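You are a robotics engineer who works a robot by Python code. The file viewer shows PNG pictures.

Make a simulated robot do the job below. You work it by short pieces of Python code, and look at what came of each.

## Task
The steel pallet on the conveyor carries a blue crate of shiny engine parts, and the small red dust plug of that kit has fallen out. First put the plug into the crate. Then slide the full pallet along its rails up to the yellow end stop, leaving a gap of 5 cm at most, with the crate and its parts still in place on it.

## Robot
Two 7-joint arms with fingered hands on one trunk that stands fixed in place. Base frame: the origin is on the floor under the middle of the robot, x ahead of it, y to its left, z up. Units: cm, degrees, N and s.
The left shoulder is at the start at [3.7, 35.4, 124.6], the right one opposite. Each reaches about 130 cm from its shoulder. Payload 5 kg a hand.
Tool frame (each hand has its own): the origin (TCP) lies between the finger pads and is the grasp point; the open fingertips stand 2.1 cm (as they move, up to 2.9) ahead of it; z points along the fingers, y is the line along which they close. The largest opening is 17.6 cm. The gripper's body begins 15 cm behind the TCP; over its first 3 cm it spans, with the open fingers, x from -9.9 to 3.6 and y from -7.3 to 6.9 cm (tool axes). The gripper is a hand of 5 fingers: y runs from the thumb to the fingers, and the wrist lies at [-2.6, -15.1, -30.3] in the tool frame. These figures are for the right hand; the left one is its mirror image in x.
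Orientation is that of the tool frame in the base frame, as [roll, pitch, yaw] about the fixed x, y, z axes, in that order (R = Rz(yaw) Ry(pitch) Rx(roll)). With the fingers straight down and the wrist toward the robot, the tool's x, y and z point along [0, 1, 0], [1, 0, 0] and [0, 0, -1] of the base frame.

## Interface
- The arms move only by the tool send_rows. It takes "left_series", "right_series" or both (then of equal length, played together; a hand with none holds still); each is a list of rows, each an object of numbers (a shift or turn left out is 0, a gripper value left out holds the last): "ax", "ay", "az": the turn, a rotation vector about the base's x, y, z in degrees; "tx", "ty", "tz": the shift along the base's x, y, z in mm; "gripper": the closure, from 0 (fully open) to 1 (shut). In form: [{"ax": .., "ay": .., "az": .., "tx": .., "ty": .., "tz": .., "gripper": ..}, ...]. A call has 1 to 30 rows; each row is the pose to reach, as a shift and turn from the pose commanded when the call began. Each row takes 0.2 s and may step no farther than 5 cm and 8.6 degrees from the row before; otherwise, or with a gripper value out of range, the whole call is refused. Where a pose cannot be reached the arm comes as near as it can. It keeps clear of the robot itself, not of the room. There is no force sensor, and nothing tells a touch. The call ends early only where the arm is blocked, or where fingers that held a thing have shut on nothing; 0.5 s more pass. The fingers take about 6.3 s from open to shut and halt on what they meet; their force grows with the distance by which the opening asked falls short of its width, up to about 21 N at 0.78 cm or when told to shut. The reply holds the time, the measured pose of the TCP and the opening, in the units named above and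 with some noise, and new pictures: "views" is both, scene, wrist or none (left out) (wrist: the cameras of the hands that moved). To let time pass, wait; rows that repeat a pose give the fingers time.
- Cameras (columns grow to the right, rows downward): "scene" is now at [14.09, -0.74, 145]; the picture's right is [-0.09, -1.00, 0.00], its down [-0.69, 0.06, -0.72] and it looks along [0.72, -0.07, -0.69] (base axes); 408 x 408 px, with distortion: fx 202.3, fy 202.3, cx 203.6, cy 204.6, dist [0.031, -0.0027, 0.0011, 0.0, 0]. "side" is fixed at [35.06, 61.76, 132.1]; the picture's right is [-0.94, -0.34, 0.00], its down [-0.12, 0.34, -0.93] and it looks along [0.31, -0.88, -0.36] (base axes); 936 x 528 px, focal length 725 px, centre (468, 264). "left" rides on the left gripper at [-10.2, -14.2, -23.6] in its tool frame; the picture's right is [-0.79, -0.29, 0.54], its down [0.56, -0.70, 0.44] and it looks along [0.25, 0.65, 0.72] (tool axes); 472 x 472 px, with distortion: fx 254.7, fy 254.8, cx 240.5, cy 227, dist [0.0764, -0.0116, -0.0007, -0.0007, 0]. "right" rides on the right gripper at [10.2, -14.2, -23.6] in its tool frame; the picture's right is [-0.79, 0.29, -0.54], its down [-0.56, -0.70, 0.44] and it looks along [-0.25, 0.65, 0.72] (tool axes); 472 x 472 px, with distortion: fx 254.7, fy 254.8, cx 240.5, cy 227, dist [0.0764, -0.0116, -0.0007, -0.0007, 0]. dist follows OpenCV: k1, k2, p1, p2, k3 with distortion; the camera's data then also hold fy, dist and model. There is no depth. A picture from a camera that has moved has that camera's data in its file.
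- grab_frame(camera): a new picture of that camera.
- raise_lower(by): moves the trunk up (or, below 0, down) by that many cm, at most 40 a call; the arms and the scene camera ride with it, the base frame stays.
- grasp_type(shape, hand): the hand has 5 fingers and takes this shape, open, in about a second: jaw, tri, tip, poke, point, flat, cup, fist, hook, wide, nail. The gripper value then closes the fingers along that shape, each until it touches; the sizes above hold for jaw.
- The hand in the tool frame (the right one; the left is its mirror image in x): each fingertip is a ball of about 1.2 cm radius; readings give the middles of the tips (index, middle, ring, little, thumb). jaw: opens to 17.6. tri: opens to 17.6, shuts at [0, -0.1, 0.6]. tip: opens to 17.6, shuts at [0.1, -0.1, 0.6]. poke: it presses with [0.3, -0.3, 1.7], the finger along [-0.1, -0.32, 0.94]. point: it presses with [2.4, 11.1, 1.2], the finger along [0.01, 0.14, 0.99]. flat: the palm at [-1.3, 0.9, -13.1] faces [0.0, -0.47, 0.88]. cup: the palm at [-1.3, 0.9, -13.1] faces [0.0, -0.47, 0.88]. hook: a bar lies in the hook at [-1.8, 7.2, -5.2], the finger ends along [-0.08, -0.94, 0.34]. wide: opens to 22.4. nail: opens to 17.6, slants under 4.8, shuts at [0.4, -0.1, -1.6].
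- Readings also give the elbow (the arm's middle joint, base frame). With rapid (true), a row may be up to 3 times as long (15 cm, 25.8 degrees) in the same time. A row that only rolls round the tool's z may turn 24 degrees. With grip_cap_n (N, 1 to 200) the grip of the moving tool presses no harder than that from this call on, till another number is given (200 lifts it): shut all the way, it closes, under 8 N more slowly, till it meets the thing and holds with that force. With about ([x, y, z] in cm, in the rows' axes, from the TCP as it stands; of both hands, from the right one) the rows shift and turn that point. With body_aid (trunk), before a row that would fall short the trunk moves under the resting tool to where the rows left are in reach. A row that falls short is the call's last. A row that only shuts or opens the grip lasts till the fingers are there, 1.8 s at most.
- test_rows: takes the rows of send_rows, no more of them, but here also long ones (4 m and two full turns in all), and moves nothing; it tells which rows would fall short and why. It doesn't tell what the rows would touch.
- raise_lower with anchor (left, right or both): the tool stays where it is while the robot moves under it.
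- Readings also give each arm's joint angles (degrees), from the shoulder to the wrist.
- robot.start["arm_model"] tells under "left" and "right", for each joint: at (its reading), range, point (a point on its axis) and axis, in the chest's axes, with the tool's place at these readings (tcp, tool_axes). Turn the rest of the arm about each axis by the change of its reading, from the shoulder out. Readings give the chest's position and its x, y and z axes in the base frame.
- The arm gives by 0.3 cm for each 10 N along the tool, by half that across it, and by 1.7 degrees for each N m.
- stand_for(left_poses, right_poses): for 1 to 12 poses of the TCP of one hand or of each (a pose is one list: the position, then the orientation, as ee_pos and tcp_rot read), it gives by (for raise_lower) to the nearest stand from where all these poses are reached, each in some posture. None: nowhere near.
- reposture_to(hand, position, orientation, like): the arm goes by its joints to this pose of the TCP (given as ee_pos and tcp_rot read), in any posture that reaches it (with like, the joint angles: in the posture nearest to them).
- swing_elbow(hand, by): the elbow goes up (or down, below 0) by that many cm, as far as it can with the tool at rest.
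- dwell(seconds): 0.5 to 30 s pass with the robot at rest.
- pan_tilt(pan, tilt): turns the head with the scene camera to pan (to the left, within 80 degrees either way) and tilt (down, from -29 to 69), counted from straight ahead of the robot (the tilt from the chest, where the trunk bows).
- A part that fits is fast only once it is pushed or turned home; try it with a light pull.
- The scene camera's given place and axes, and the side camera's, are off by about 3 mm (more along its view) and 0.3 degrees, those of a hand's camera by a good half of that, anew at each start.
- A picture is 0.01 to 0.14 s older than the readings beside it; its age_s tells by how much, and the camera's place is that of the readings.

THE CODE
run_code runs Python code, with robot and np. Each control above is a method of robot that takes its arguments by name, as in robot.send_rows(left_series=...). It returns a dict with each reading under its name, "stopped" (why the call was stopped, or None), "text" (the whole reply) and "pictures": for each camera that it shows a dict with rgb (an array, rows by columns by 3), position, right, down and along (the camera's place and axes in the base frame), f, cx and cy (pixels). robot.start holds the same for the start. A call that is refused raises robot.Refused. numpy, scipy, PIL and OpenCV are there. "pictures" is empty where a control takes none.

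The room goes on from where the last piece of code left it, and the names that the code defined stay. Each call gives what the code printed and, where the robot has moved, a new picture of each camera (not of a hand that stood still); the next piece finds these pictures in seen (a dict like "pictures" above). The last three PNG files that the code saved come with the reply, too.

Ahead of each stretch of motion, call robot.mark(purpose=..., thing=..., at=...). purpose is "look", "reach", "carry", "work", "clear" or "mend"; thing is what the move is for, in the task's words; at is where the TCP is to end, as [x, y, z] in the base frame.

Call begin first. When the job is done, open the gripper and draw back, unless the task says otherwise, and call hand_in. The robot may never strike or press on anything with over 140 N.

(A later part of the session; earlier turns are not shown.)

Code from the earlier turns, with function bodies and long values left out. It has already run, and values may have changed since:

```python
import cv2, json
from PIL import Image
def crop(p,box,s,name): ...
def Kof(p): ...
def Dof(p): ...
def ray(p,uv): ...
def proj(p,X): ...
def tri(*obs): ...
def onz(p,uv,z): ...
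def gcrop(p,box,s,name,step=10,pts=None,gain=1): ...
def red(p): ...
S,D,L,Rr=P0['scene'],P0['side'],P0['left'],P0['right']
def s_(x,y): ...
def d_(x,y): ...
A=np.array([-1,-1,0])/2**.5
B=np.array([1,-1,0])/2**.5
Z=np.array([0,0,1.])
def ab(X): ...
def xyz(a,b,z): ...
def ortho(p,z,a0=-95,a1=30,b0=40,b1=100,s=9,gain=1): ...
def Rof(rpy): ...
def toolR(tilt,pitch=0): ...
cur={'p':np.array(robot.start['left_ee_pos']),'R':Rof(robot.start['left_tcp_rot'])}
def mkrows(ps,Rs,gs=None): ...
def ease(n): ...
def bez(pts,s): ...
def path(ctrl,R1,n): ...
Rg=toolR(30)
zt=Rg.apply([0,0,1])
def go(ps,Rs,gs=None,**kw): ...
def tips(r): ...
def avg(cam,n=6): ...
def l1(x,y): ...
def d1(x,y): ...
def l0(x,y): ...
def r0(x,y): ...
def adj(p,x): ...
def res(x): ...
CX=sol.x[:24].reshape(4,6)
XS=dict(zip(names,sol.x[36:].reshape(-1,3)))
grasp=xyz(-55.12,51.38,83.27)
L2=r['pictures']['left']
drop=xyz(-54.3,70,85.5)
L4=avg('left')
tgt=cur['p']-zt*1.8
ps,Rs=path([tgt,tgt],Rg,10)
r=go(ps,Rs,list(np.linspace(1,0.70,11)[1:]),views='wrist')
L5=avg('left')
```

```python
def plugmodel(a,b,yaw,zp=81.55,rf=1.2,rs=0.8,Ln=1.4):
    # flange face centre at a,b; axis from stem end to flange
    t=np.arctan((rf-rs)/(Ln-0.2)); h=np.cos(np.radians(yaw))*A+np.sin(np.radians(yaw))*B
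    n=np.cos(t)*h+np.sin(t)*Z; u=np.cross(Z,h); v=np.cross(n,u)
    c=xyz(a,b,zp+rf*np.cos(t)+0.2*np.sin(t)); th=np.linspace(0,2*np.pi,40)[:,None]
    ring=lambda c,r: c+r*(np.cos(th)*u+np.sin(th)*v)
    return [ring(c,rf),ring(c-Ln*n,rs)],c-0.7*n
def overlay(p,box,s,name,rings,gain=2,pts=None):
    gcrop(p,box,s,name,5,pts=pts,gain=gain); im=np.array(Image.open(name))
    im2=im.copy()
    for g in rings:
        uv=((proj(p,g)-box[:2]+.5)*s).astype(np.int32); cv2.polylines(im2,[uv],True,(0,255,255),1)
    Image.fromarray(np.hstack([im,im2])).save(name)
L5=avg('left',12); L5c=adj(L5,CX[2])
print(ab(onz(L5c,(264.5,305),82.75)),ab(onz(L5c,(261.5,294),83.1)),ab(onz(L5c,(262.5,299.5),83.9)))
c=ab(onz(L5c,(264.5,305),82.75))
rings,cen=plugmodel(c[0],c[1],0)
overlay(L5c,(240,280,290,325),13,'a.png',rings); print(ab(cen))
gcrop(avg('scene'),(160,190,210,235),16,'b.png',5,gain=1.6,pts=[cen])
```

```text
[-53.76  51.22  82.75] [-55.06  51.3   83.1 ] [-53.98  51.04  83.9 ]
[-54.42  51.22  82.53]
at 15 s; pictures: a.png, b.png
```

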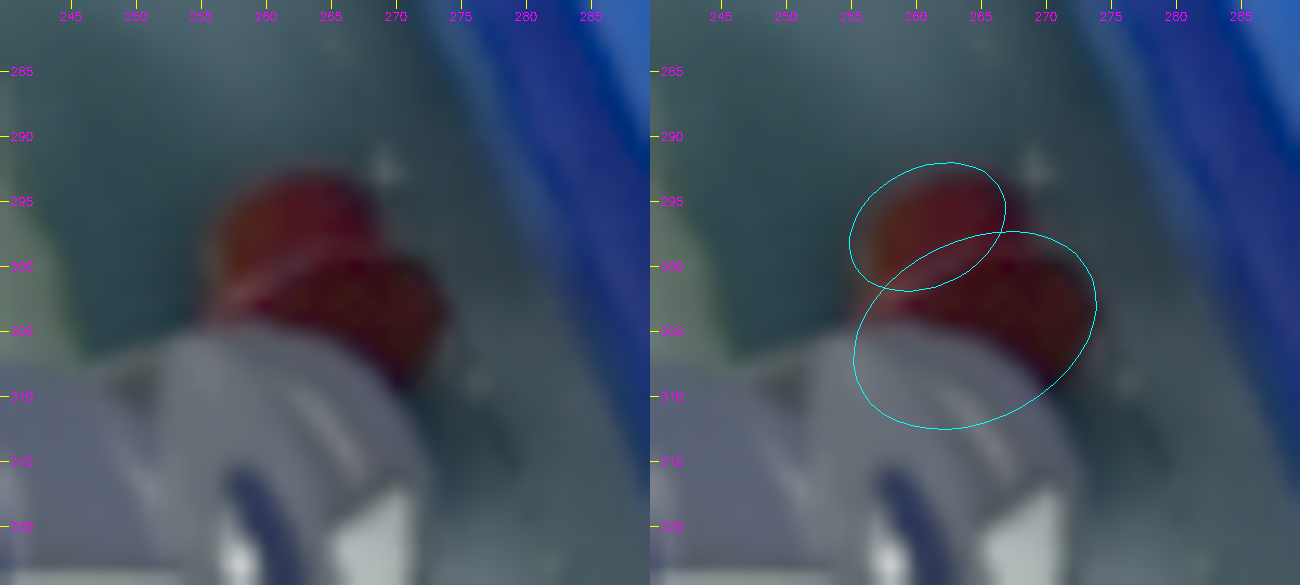

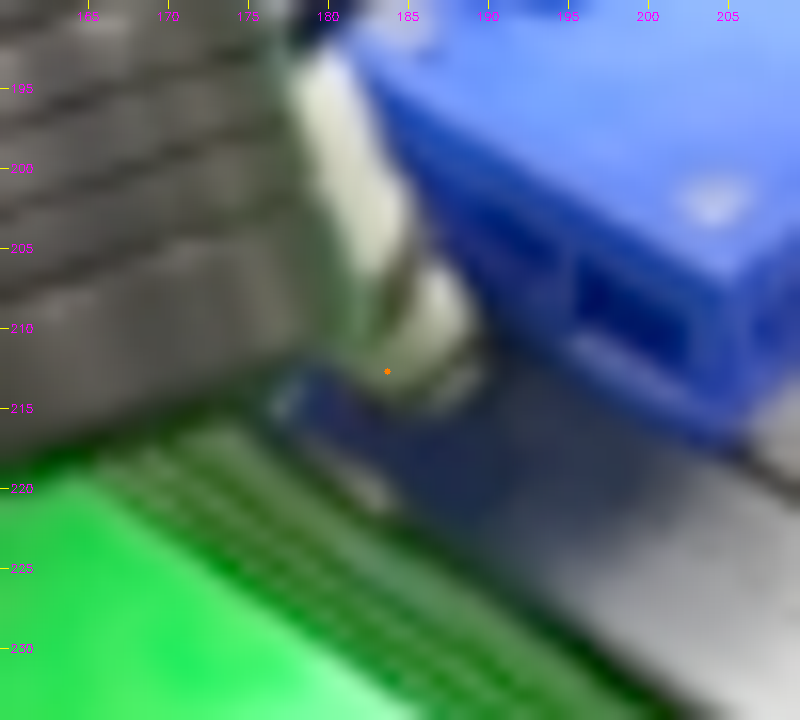

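```python
Rg2=toolR(20); zt2=Rg2.apply([0,0,1])
g1=xyz(-54.4,51.03,83.7)
ps,Rs=path([g1],Rg2,8)
print(robot.test_rows(left_series=mkrows(ps,Rs))['text'])
robot.mark(purpose='mend',thing='red dust plug',at=[float(v) for v in g1-0.5*Z])
r=go(ps,Rs,list(np.linspace(0.70,0.77,9)[1:]),views='wrist'); r6=r
L6=avg('left',12); L6c=adj(L6,CX[2])
rings,cen=plugmodel(-53.7,51.2,-6)
overlay(L6c,(222,250,277,325),12,'a.png',rings,gain=2.3,pts=list(tips(r)[[0,4]]))
```

```text
every row is in reach
left fingertips at the last pose, as now bent (base frame): [[77.7, 4.7, 83.2], [70.9, 5.2, 90.7], [68.3, 6.8, 91.3], [66.5, 8.2, 91.6], [71.7, -0.6, 83.2]]
stopped None
time: 17.2
left_ee_pos: [74.37, 2.39, 83.68]
left_tcp_rot: [-179.9, 20.0, 135.2]
left_width: 5.32
left_shape: tip
left_fingertips: [[-0.86, 3.85, 0.71], [2.21, -0.56, -8.17], [4.37, -1.3, -9.61], [6.38, -1.55, -10.8], [0.05, -3.41, 0.47]]
left_joint angles: [62.7, 15.0, -72.0, 109.4, 19.0, -113.1, 121.5]
left_elbow: [46.34, 45.22, 100.2]
right_ee_pos: [76.27, -45.98, 108.3]
right_tcp_rot: [-179.9, 0.1, 90.0]
right_width: 17.56
right_shape: jaw
right_fingertips: [[1.09, 9.91, 0.66], [-1.82, 10.08, 0.73], [-4.81, 10.14, -0.11], [-7.49, 9.83, -3.19], [-0.06, -10.08, 0.36]]
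right_joint angles: [60.1, 48.0, -24.1, 113.3, 52.9, -104.7, 34.1]
right_elbow: [34.32, -71.53, 107.95]
left joints allow a turn about the tool's z of: [130.0, -50.0]
trunk travel left (down, up): [-40.5, 39.6]
chest position: [3.38, 0.02, 124.6]
chest axes: [[0.9966, 0.0, -0.0822], [0.0, 1.0, 0.0002], [0.0822, -0.0002, 0.9966]]
head pan, tilt: [-5.2, 43.0]
ab [-54.28  50.9   83.68] cmd [-54.4   51.03  83.7 ]
tips ab [[-58.13, 51.94, 83.3], [-53.71, 46.03, 90.6], [-52.97, 43.51, 91.22], [-52.71, 41.21, 91.65], [-50.87, 51.02, 83.23]]
at 18 s; pictures: scene, left, side, a.png
```

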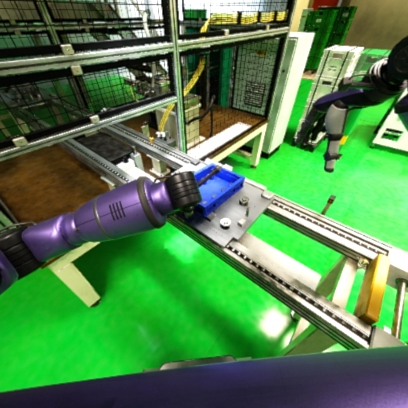

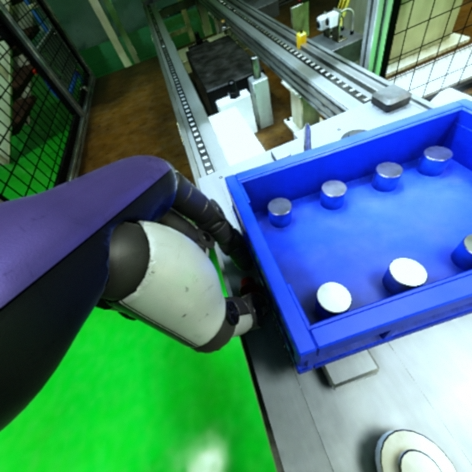

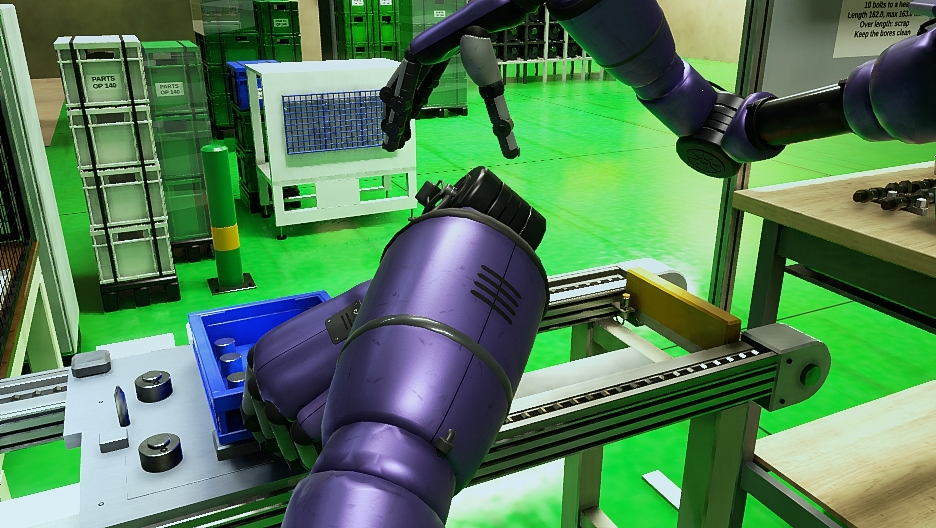

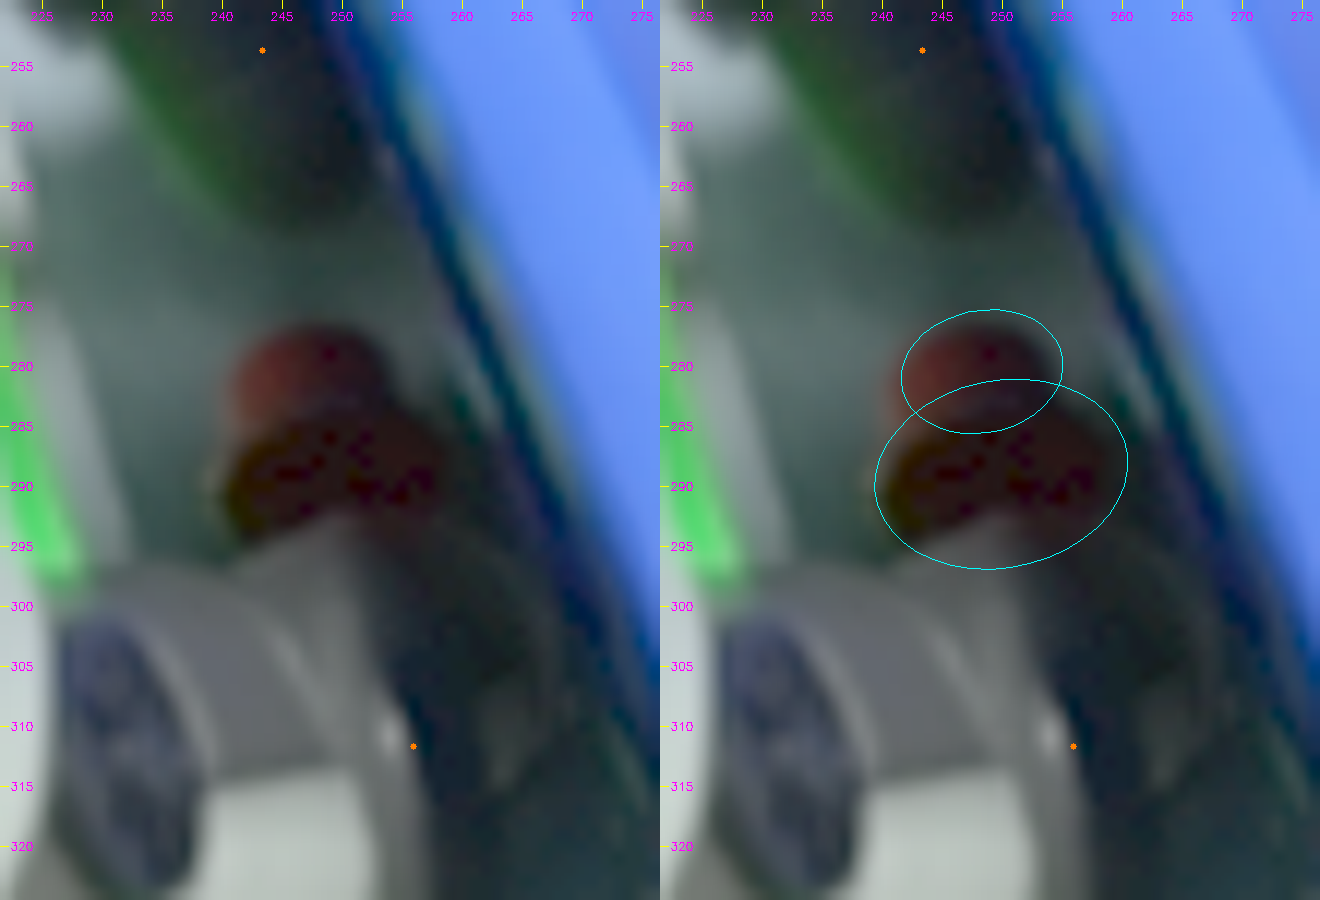

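```python
q=robot.grab_frame(camera='left'); print(q['text'])
if 'left_fingertips' not in q:
    q=robot.dwell(seconds=0.5); print(q['text'])
print(ab(tips(q)))
gcrop(L6c,(150,150,300,360),5,'a.png',gain=2,pts=list(tips(q)))
gcrop(L2,(150,150,300,360),5,'b.png',gain=2)
gcrop(seen['side'],(200,340,350,500),6,'c.png',gain=2,pts=list(tips(q)))
```

```text
taken
time: 18.6
left_ee_pos: [74.41, 2.39, 83.68]
left_tcp_rot: [-179.9, 20.3, 135.2]
left_width: 4.79
left_shape: tip
left_fingertips: [[-0.52, 4.19, 0.79], [2.34, -1.05, -8.75], [4.23, -1.28, -9.7], [6.37, -1.54, -10.95], [-0.02, -3.21, 0.49]]
left_joint angles: [62.7, 15.0, -72.0, 109.4, 18.9, -113.0, 121.6]
left_elbow: [46.34, 45.22, 100.2]
right_ee_pos: [76.28, -45.95, 108.32]
right_tcp_rot: [-179.9, 0.0, 90.0]
right_width: 17.56
right_shape: jaw
right_fingertips: [[1.09, 9.91, 0.66], [-1.82, 10.08, 0.73], [-4.81, 10.14, -0.11], [-7.49, 9.83, -3.19], [-0.06, -10.08, 0.36]]
right_joint angles: [60.1, 48.0, -24.1, 113.3, 52.9, -104.7, 34.1]
right_elbow: [34.32, -71.53, 107.95]
trunk travel left (down, up): [-40.5, 39.6]
chest position: [3.38, 0.04, 124.6]
chest axes: [[0.9966, 0.0, -0.0822], [0.0, 1.0, 0.0], [0.0822, 0.0, 0.9966]]
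head pan, tilt: [-5.2, 43.0]
[[-58.5   51.68  83.11]
 [-53.25  45.7   91.08]
 [-53.02  43.6   91.31]
 [-52.75  41.16  91.74]
 [-51.1   51.12  83.23]]
at 19 s; pictures: scene, side, a.png, b.png, c.png
```

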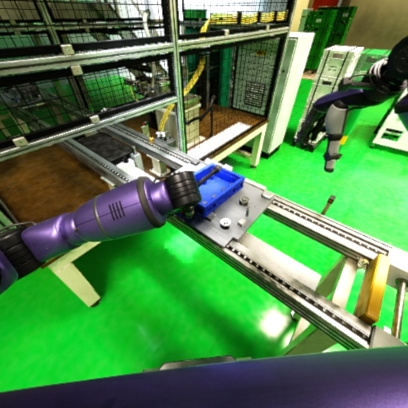

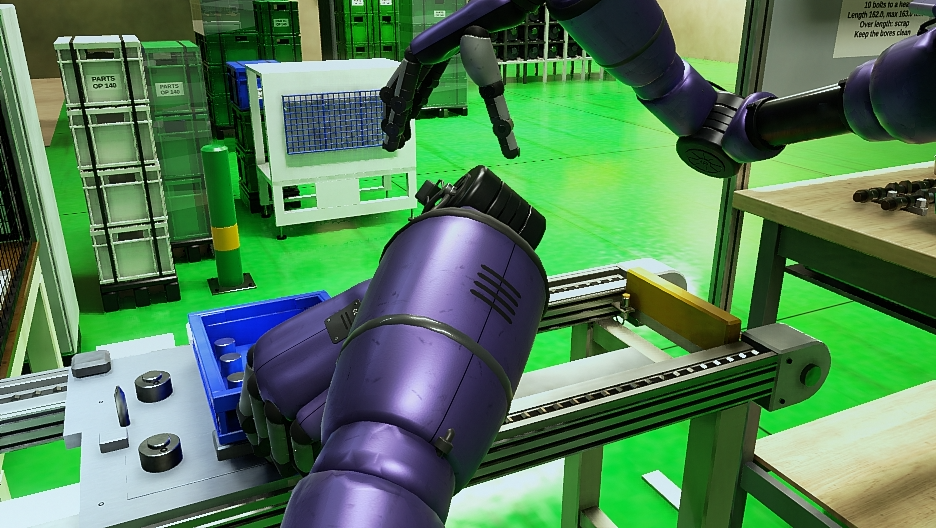

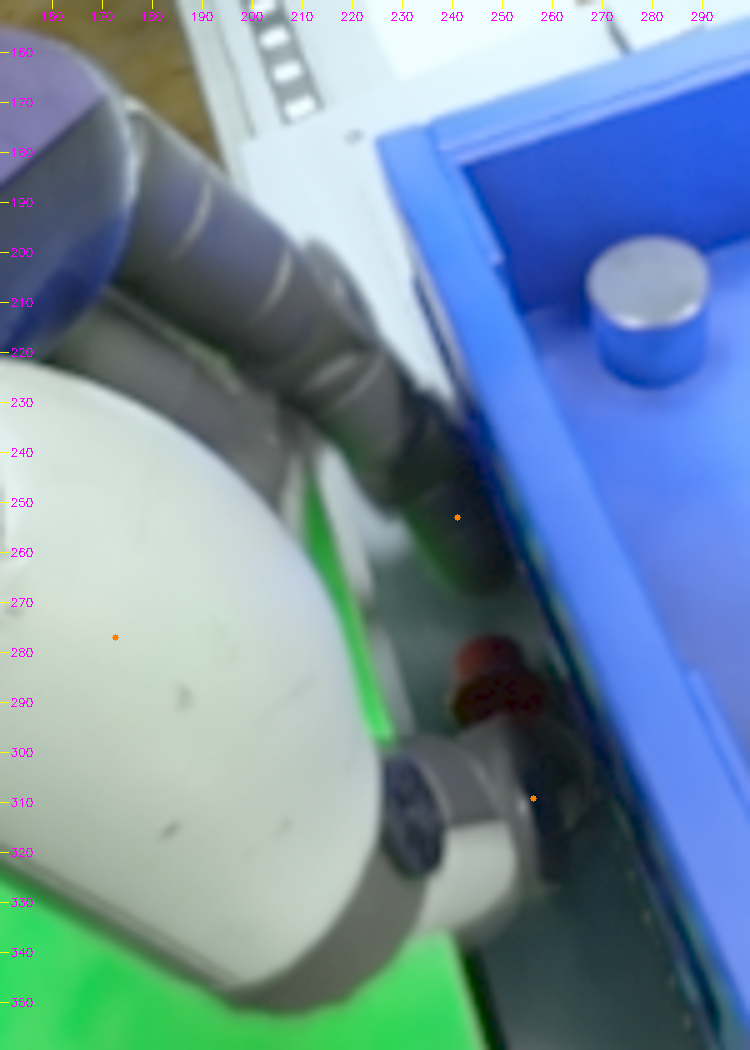

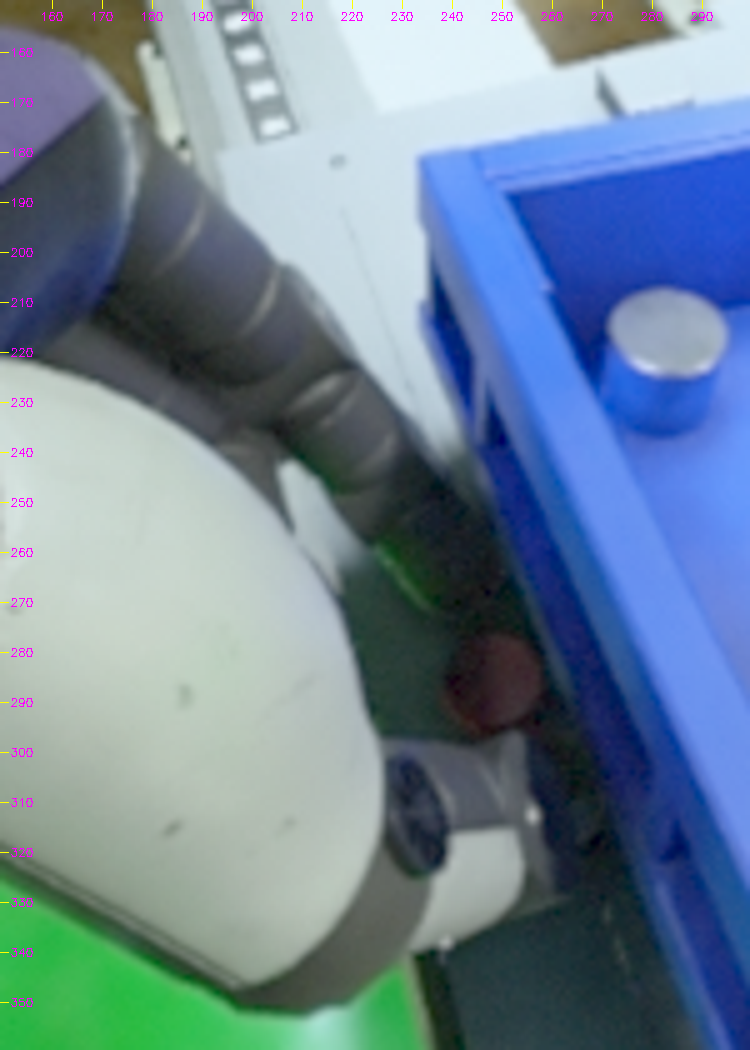

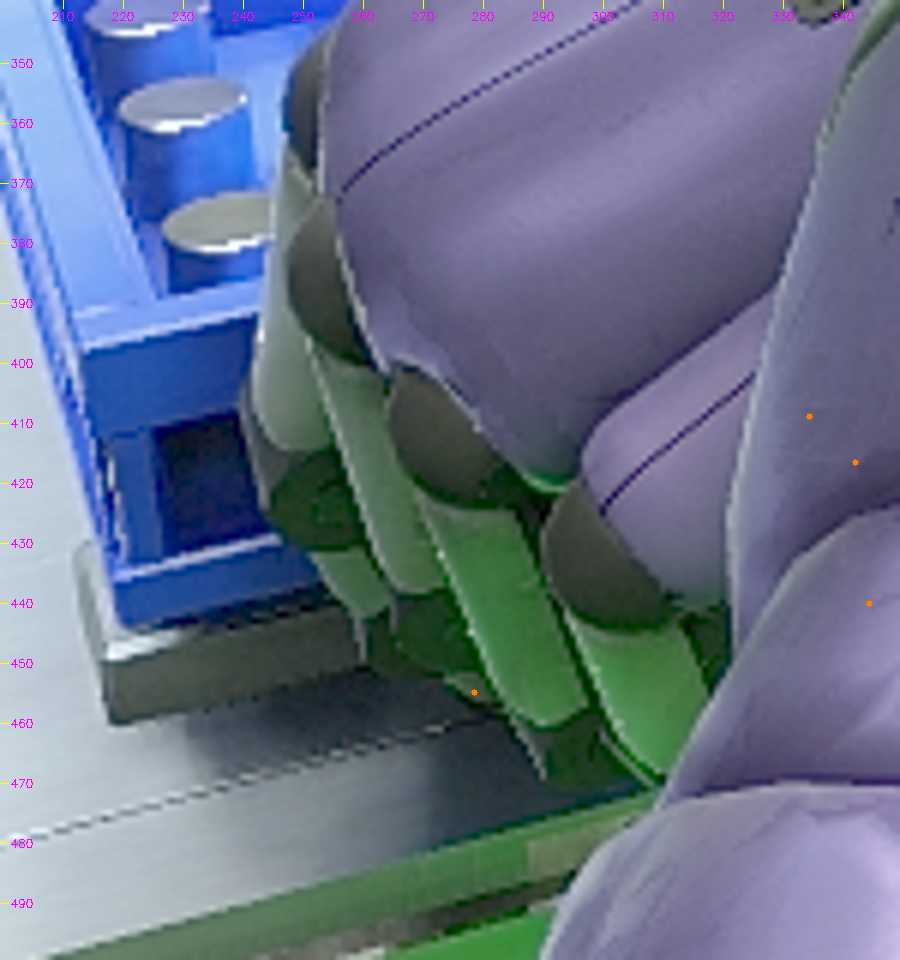

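```python
import time
ims=[]
for i in range(8):
    p=robot.grab_frame(camera='left')['pictures']['left']; time.sleep(0.15)
    im=np.asarray(p['rgb'])[190:330,190:280]; ims.append(cv2.resize((255*(im/255.)**.5).astype(np.uint8),None,fx=3.4,fy=3.4,interpolation=cv2.INTER_CUBIC))
Image.fromarray(np.vstack([np.hstack(ims[:4]),np.hstack(ims[4:])])).save('a.png')
print(robot.test_rows(left_series=[{}])['text'])
```

```text
every row is in reach
left fingertips at the last pose, as now bent (base frame): [[77.3, 4.3, 83.3], [69.9, 5.7, 92.2], [68.1, 7.2, 92.4], [66.5, 8.8, 92.7], [72.9, 0.5, 83.4]]
at 20 s; pictures: scene, side, a.png
```

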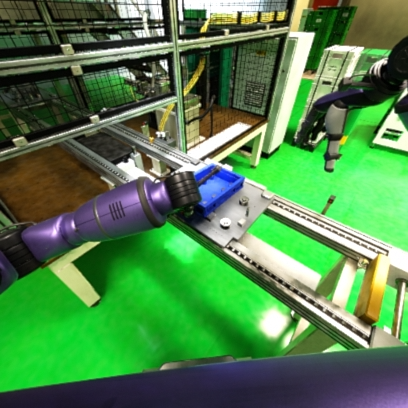

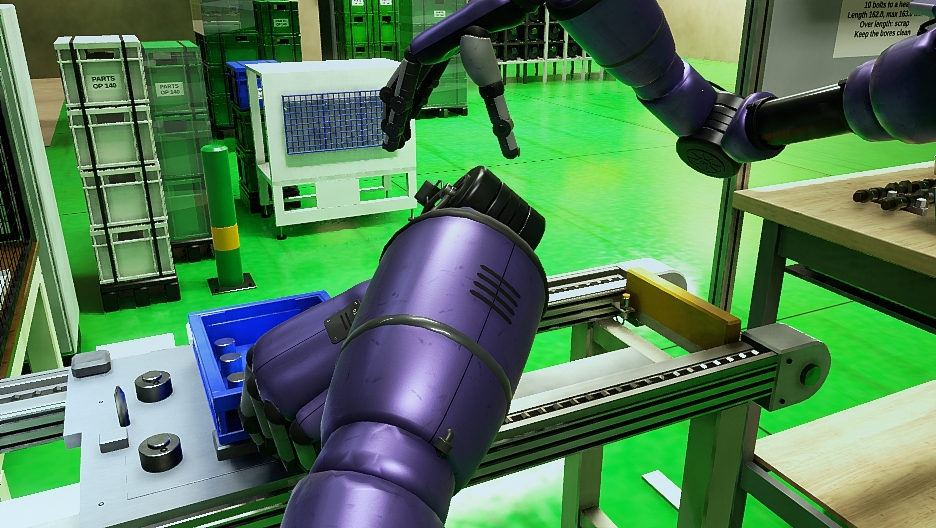

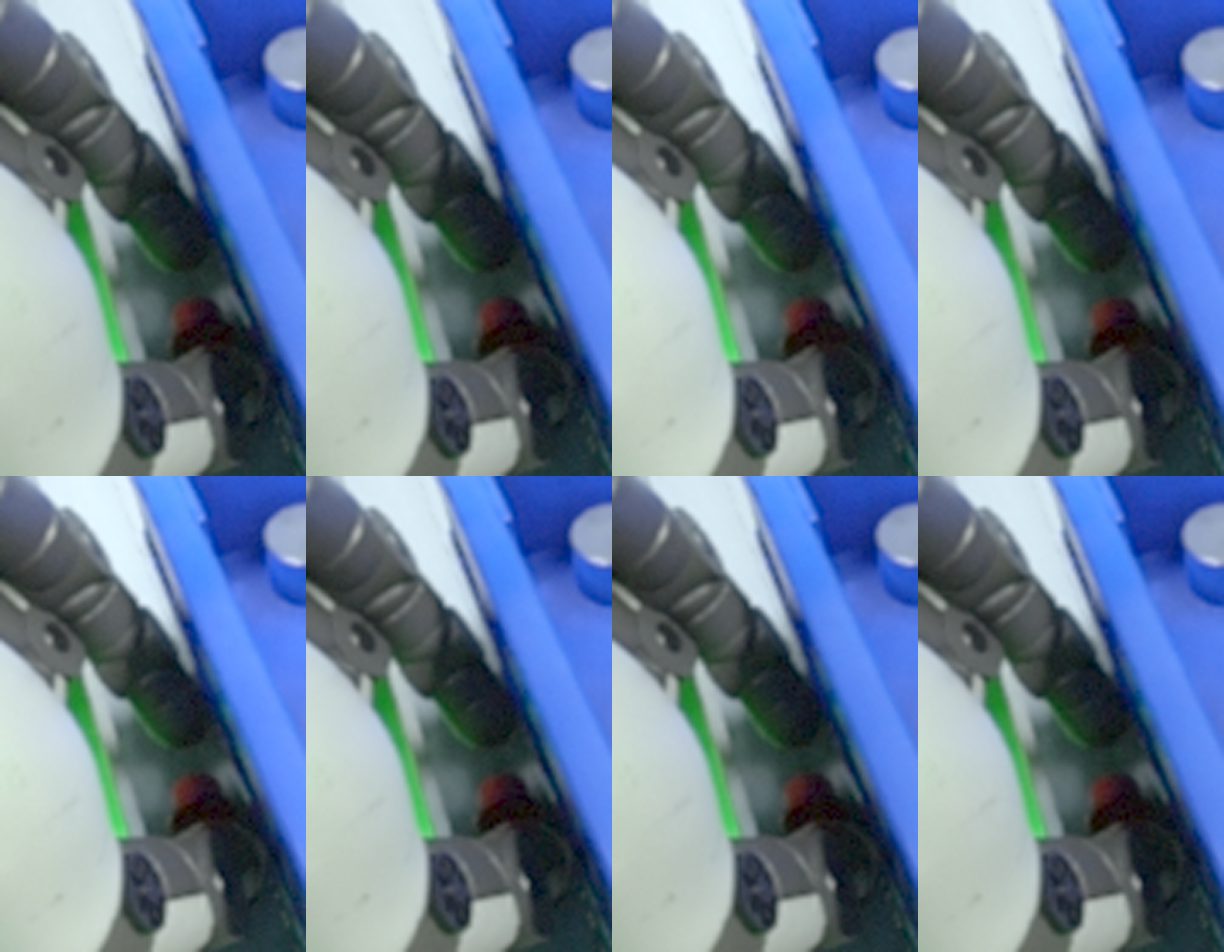

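```python
g2=xyz(-54.28,50.93,83.2)
ps,Rs=path([g2],Rg2,3)
r=go(ps,Rs,views='wrist'); r7=r
L7=avg('left',4); L7c=adj(L7,CX[2])
rings,cen=plugmodel(-53.55,51.1,-6)
overlay(L7c,(222,250,277,325),12,'a.png',rings,gain=2.3,pts=list(tips(r)[[0,4]]))
```

```text
stopped None
time: 20.9
left_ee_pos: [74.41, 2.41, 83.63]
left_tcp_rot: [180.0, 20.4, 135.1]
left_width: 5.12
left_shape: tip
left_fingertips: [[-0.3, 4.23, 0.74], [2.26, -0.95, -8.77], [4.32, -1.28, -9.7], [6.49, -1.49, -10.81], [-0.1, -3.07, 0.38]]
left_joint angles: [62.5, 15.1, -72.1, 109.6, 18.5, -113.0, 121.6]
left_elbow: [46.15, 45.24, 99.85]
right_ee_pos: [76.25, -45.96, 108.31]
right_tcp_rot: [-179.9, 0.0, 90.0]
right_width: 17.56
right_shape: jaw
right_fingertips: [[1.09, 9.91, 0.66], [-1.82, 10.08, 0.73], [-4.81, 10.14, -0.11], [-7.49, 9.83, -3.19], [-0.06, -10.08, 0.36]]
right_joint angles: [60.1, 48.0, -24.1, 113.3, 52.9, -104.7, 34.1]
right_elbow: [34.32, -71.53, 107.95]
left joints allow a turn about the tool's z of: [130.0, -50.0]
trunk travel left (down, up): [-40.5, 39.6]
chest position: [3.34, 0.04, 124.6]
chest axes: [[0.9966, 0.0, -0.0819], [0.0, 1.0, 0.0001], [0.0819, -0.0001, 0.9966]]
head pan, tilt: [-5.2, 43.0]
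ab [-54.32  50.91  83.63] cmd [-54.28  50.93  83.2 ]
tips ab [[-58.55, 51.44, 83.04], [-53.36, 45.74, 91.06], [-53.03, 43.48, 91.22], [-52.81, 41.06, 91.5], [-51.25, 51.14, 83.31]]
at 21 s; pictures: scene, left, side, a.png
```

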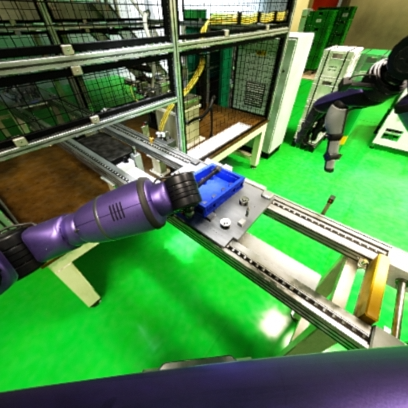

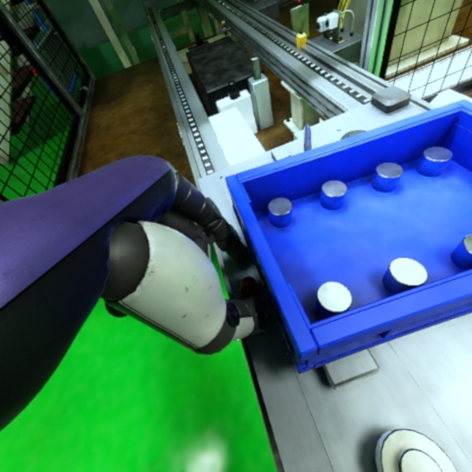

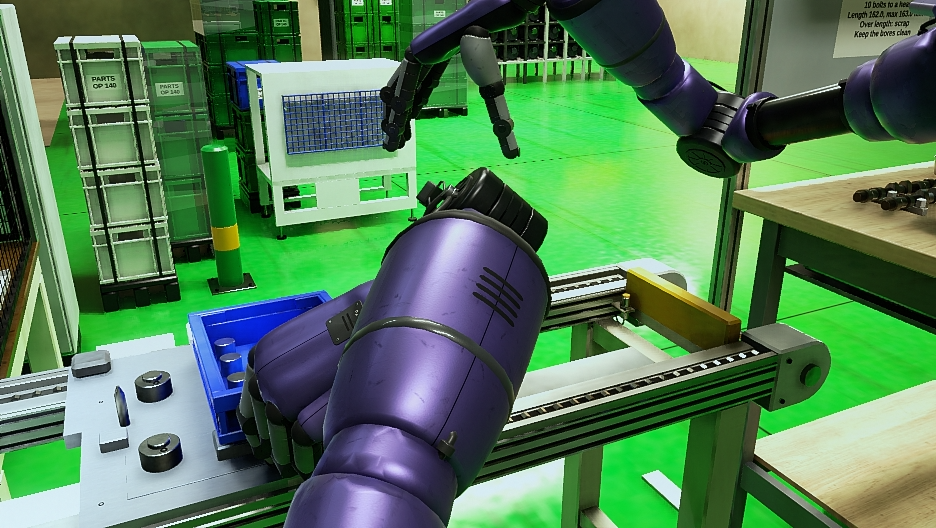

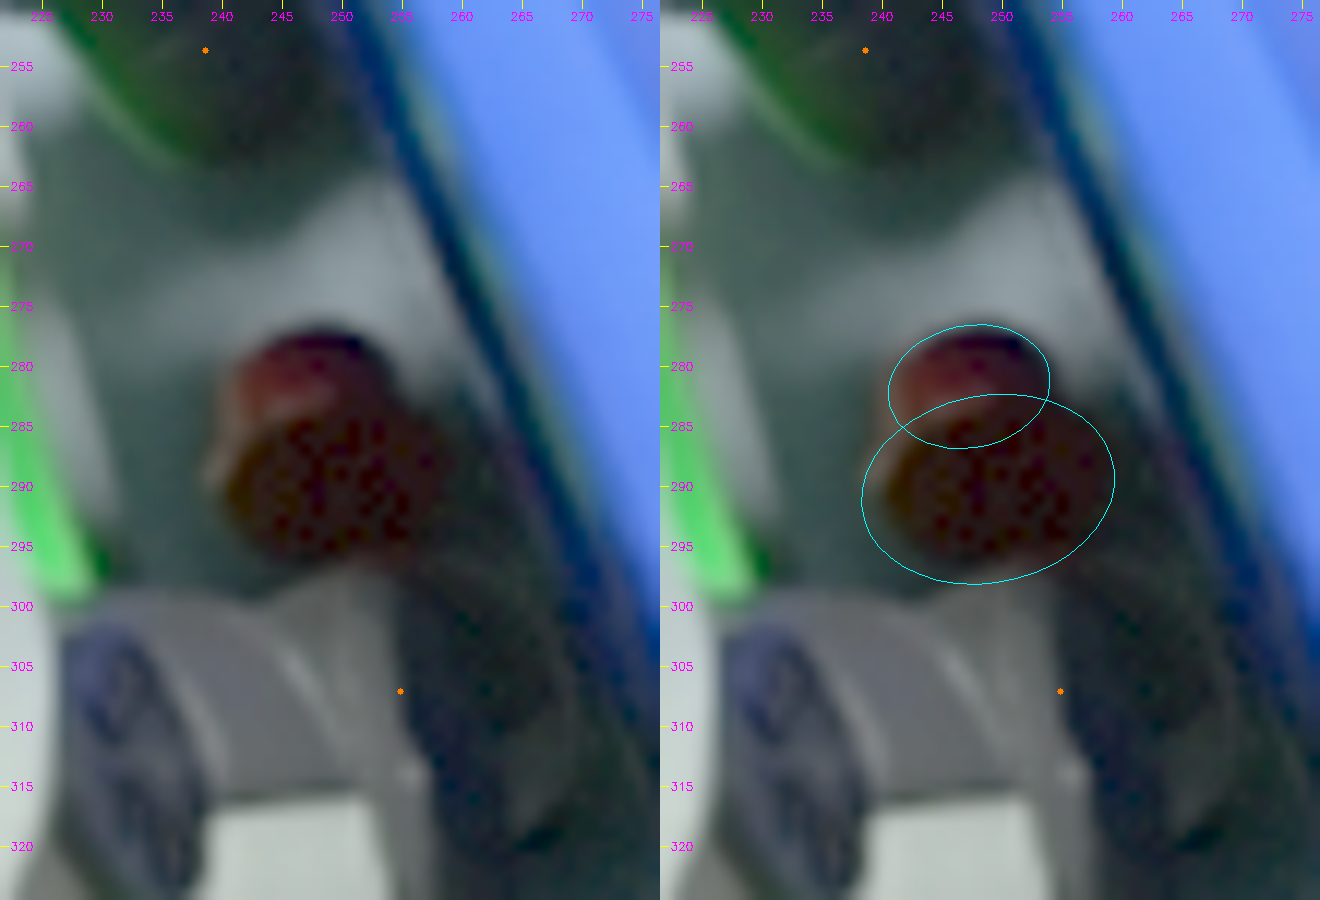

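```python
g3=xyz(-54.15,50.85,83.68)
robot.mark(purpose='mend',thing='red dust plug',at=[float(v) for v in g3])
r=go([g3,g3],[Rg2,Rg2],[0.78,1.0],grip_cap_n=8,views='wrist'); r8=r
L8=avg('left',6); L8c=adj(L8,CX[2])
rings,cen=plugmodel(-53.4,51.15,-6,zp=81.85)
overlay(L8c,(222,250,277,325),12,'a.png',rings,gain=2.3,pts=list(tips(r)[[0,4]]))
print(robot.test_rows(left_series=[{}])['text'])
```

```text
stopped None
time: 21.8
left_ee_pos: [74.31, 2.27, 83.61]
left_tcp_rot: [-179.9, 20.2, 135.3]
left_width: 4.29
left_shape: tip
left_fingertips: [[-0.07, 3.42, 0.6], [1.55, -0.75, -9.56], [4.32, -1.15, -10.56], [6.26, -1.32, -11.64], [0.03, -2.59, 0.44]]
left_joint angles: [62.5, 14.9, -72.0, 109.6, 18.7, -113.3, 121.5]
left_elbow: [46.11, 44.83, 99.83]
right_ee_pos: [76.29, -45.96, 108.32]
right_tcp_rot: [-179.9, 0.1, 90.0]
right_width: 17.56
right_shape: jaw
right_fingertips: [[1.09, 9.91, 0.66], [-1.82, 10.08, 0.73], [-4.81, 10.14, -0.11], [-7.49, 9.83, -3.19], [-0.06, -10.08, 0.36]]
right_joint angles: [60.1, 48.0, -24.1, 113.3, 52.9, -104.7, 34.1]
right_elbow: [34.32, -71.53, 107.95]
left joints allow a turn about the tool's z of: [130.0, -40.0]
trunk travel left (down, up): [-40.5, 39.6]
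chest position: [3.39, 0.04, 124.59]
chest axes: [[0.9966, 0.0, -0.0824], [0.0, 1.0, 0.0001], [0.0824, -0.0001, 0.9966]]
head pan, tilt: [-5.2, 43.0]
ab [-54.15  50.94  83.61] cmd [-54.15  50.85  83.68]
tips ab [[-57.57, 51.2, 83.07], [-53.39, 46.19, 92.05], [-52.98, 43.24, 92.03], [-52.8, 41.05, 92.37], [-51.56, 51.08, 83.19]]
every row is in reach
left fingertips at the last pose, as now bent (base frame): [[76.9, 4.6, 83.0], [70.7, 4.9, 90.9], [68.0, 6.8, 91.2], [66.3, 8.3, 91.7], [72.4, 0.3, 83.2]]
at 22 s; pictures: scene, left, side, a.png
```

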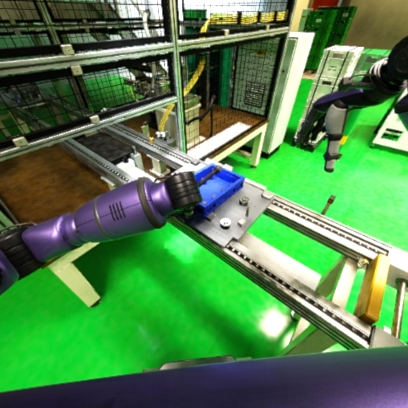

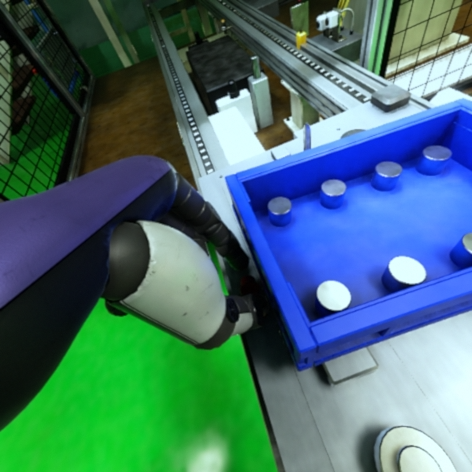

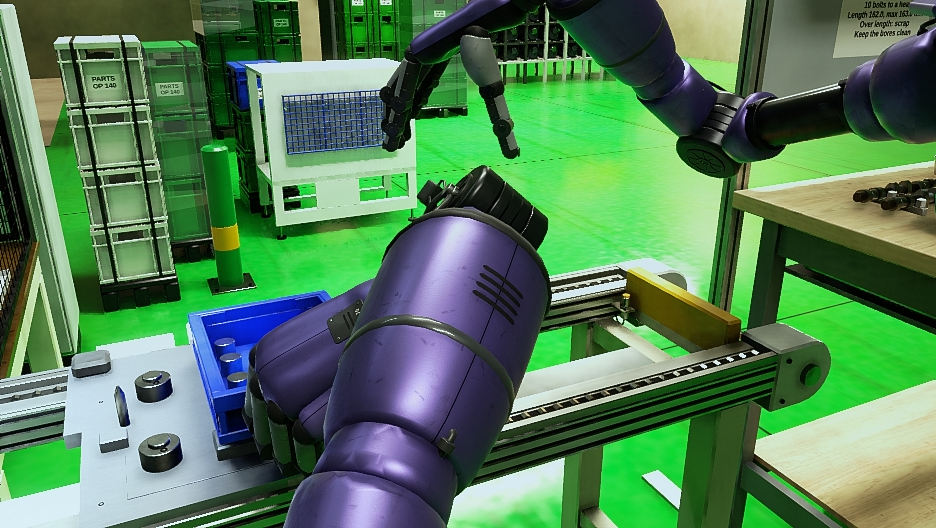

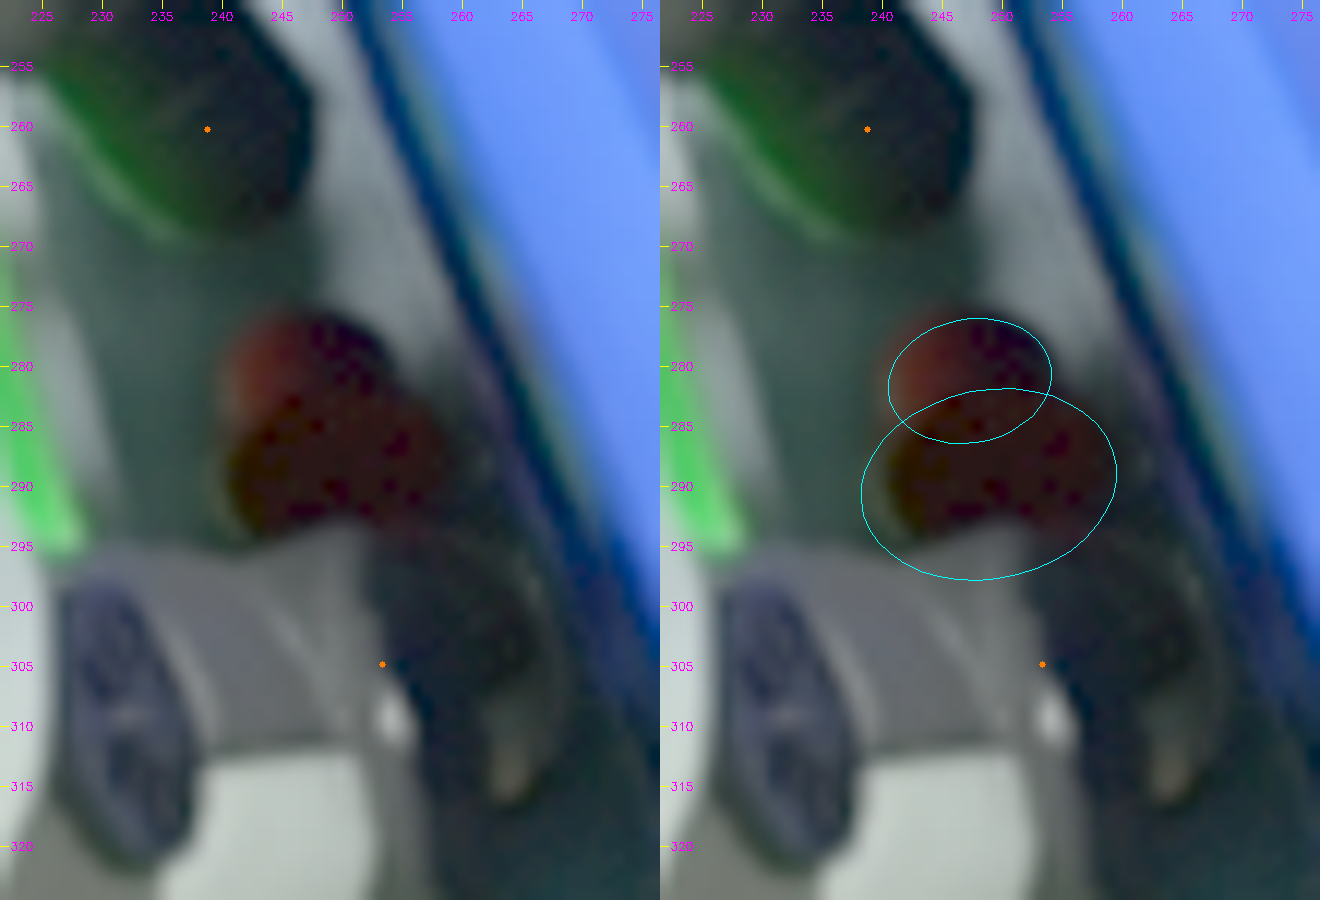

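```python
g4=xyz(-54.12,50.88,83.83)
robot.mark(purpose='mend',thing='red dust plug',at=[float(v) for v in g4])
r=go([g4]*4,[Rg2]*4,[1.0]*4,views='wrist'); r9=r
L9=avg('left',6); L9c=adj(L9,CX[2])
overlay(L9c,(222,250,277,325),12,'a.png',rings,gain=2.3,pts=list(tips(r)[[0,4]]))
print(robot.test_rows(left_series=[{}])['text'])
```

```text
stopped stopped in row 1 (left hand): the held thing left the tool; the commanded pose is now the measured one
time: 22.6
left_ee_pos: [74.21, 2.31, 83.8]
left_tcp_rot: [-179.8, 20.2, 135.3]
left_width: 1.82
left_shape: tip
left_fingertips: [[-0.05, 2.64, 0.82], [1.5, -0.52, -8.28], [4.34, -1.18, -9.69], [6.35, -1.36, -10.93], [-0.03, -2.06, 0.55]]
left_joint angles: [62.5, 14.9, -71.8, 109.6, 18.8, -113.4, 121.5]
left_elbow: [46.37, 45.08, 99.88]
right_ee_pos: [76.28, -45.96, 108.3]
right_tcp_rot: [-179.9, 0.0, 90.0]
right_width: 17.56
right_shape: jaw
right_fingertips: [[1.09, 9.91, 0.66], [-1.82, 10.08, 0.73], [-4.81, 10.14, -0.11], [-7.49, 9.83, -3.19], [-0.06, -10.08, 0.36]]
right_joint angles: [60.1, 48.0, -24.1, 113.3, 52.9, -104.7, 34.1]
right_elbow: [34.32, -71.53, 107.95]
left joints allow a turn about the tool's z of: [130.0, -40.0]
trunk travel left (down, up): [-40.4, 39.7]
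chest position: [3.38, 0.04, 124.59]
chest axes: [[0.9966, 0.0, -0.0823], [0.0, 1.0, 0.0001], [0.0823, -0.0001, 0.9966]]
head pan, tilt: [-5.2, 43.0]
stopped in row 1 (left hand): the held thing left the tool; the commanded pose is now the measured one
ab [-54.11  50.84  83.8 ] cmd [-54.15  50.85  83.68]
tips ab [[-56.75, 51.16, 83.04], [-53.59, 46.58, 91.05], [-52.92, 43.43, 91.4], [-52.74, 41.11, 91.87], [-52.05, 51.07, 83.3]]
every row is in reach
left fingertips at the last pose, as now bent (base frame): [[76.0, 3.6, 83.1], [70.8, 5.0, 91.1], [68.1, 6.8, 91.4], [66.3, 8.3, 91.8], [73.1, 0.9, 83.3]]
at 23 s; pictures: scene, left, side, a.png
```

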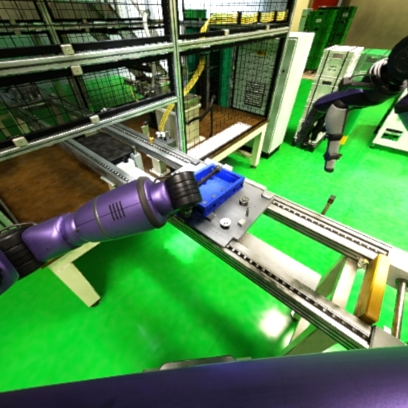

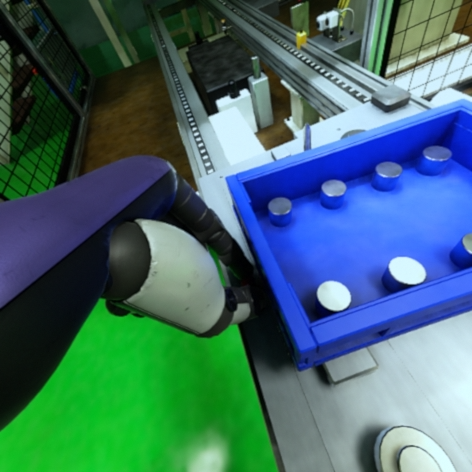

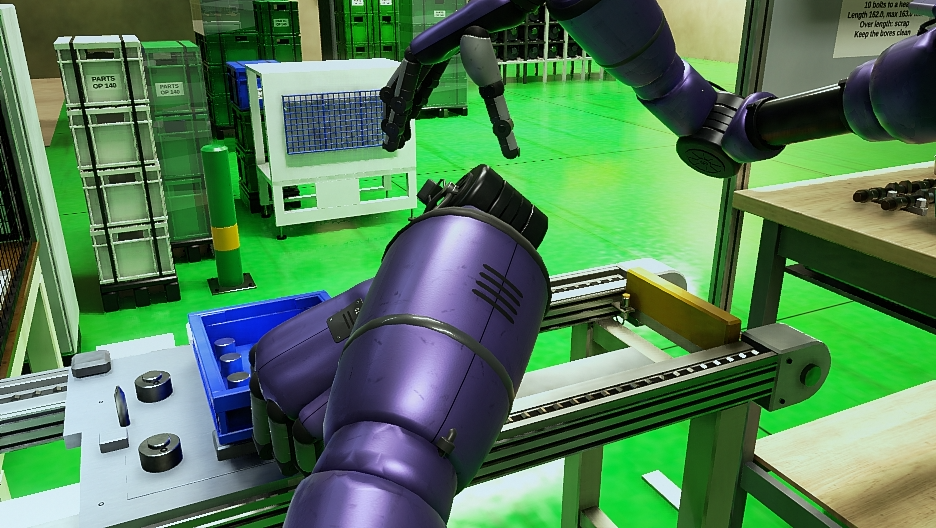

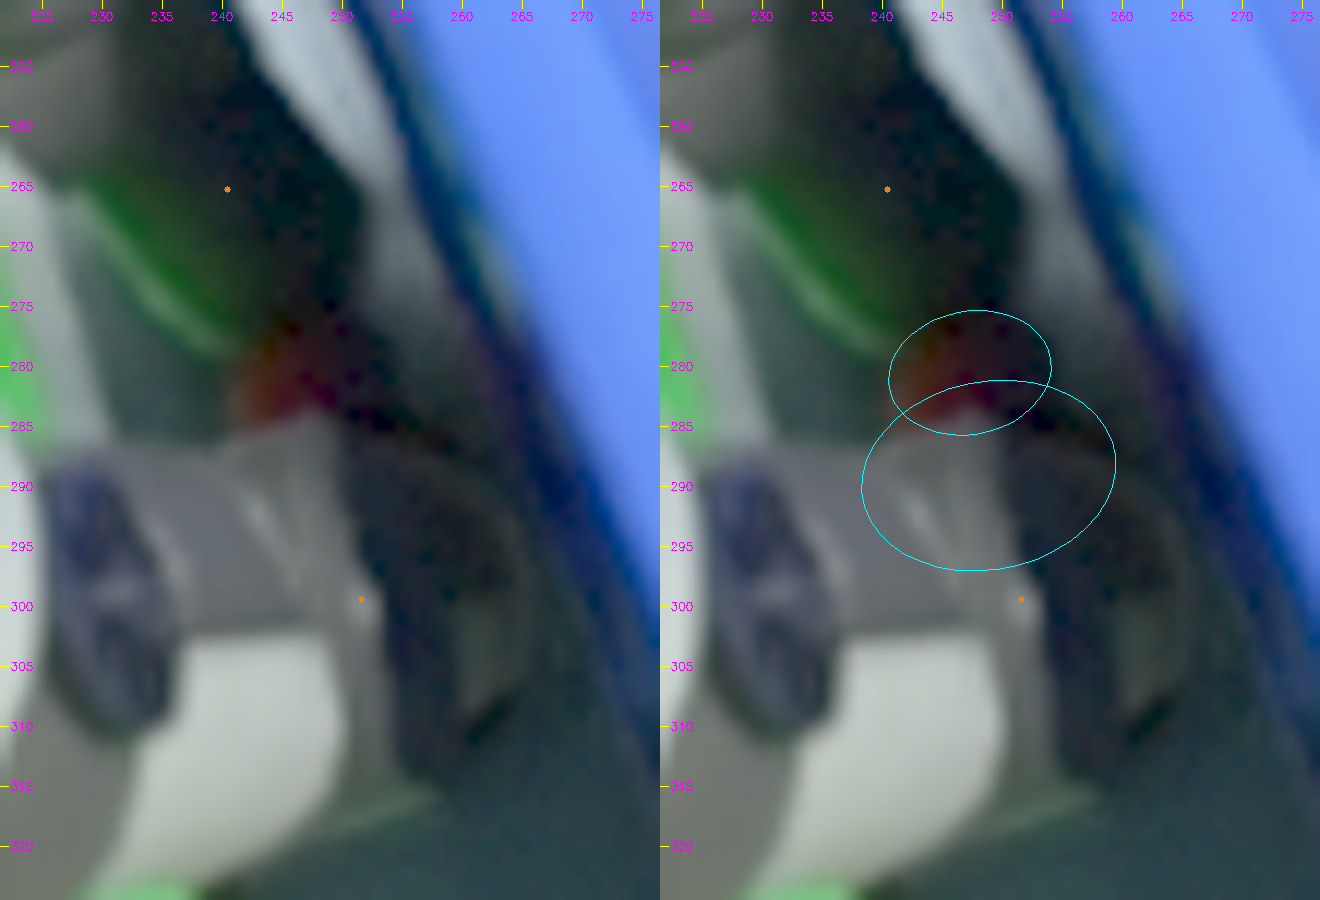

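```python
cur['p']=np.array(r['left_ee_pos']);cur['R']=Rof(r['left_tcp_rot'])
q=robot.dwell(seconds=0.5); print(q['left_width'],q['left_fingertips'],ab(tips(q))[[0,4]])
La=avg('left',4)
gcrop(La,(215,250,285,325),12,'b.png',5,gain=2.3)
if 0.9<q['left_width']<1.9:
    robot.mark(purpose='carry',thing='red dust plug',at=[float(v) for v in drop])
    ps,Rs=path([cur['p']+xyz(0,-0.5,1.8)],cur['R'],5)
    r=go(ps,Rs,[1.0]*5,views='wrist')
    Lb=avg('left',6)
    gcrop(Lb,(215,250,285,325),12,'a.png',5,gain=2.3,pts=list(tips(r)[[0,4]]))
```

```text
0.86 [[-0.26, 1.72, 0.69], [1.47, -0.74, -8.76], [4.34, -1.24, -10.08], [6.38, -1.4, -11.24], [0.02, -1.74, 0.57]] [[-55.87  51.32  83.23]
 [-52.41  51.03  83.25]]
at 23 s; pictures: scene, side, b.png
```

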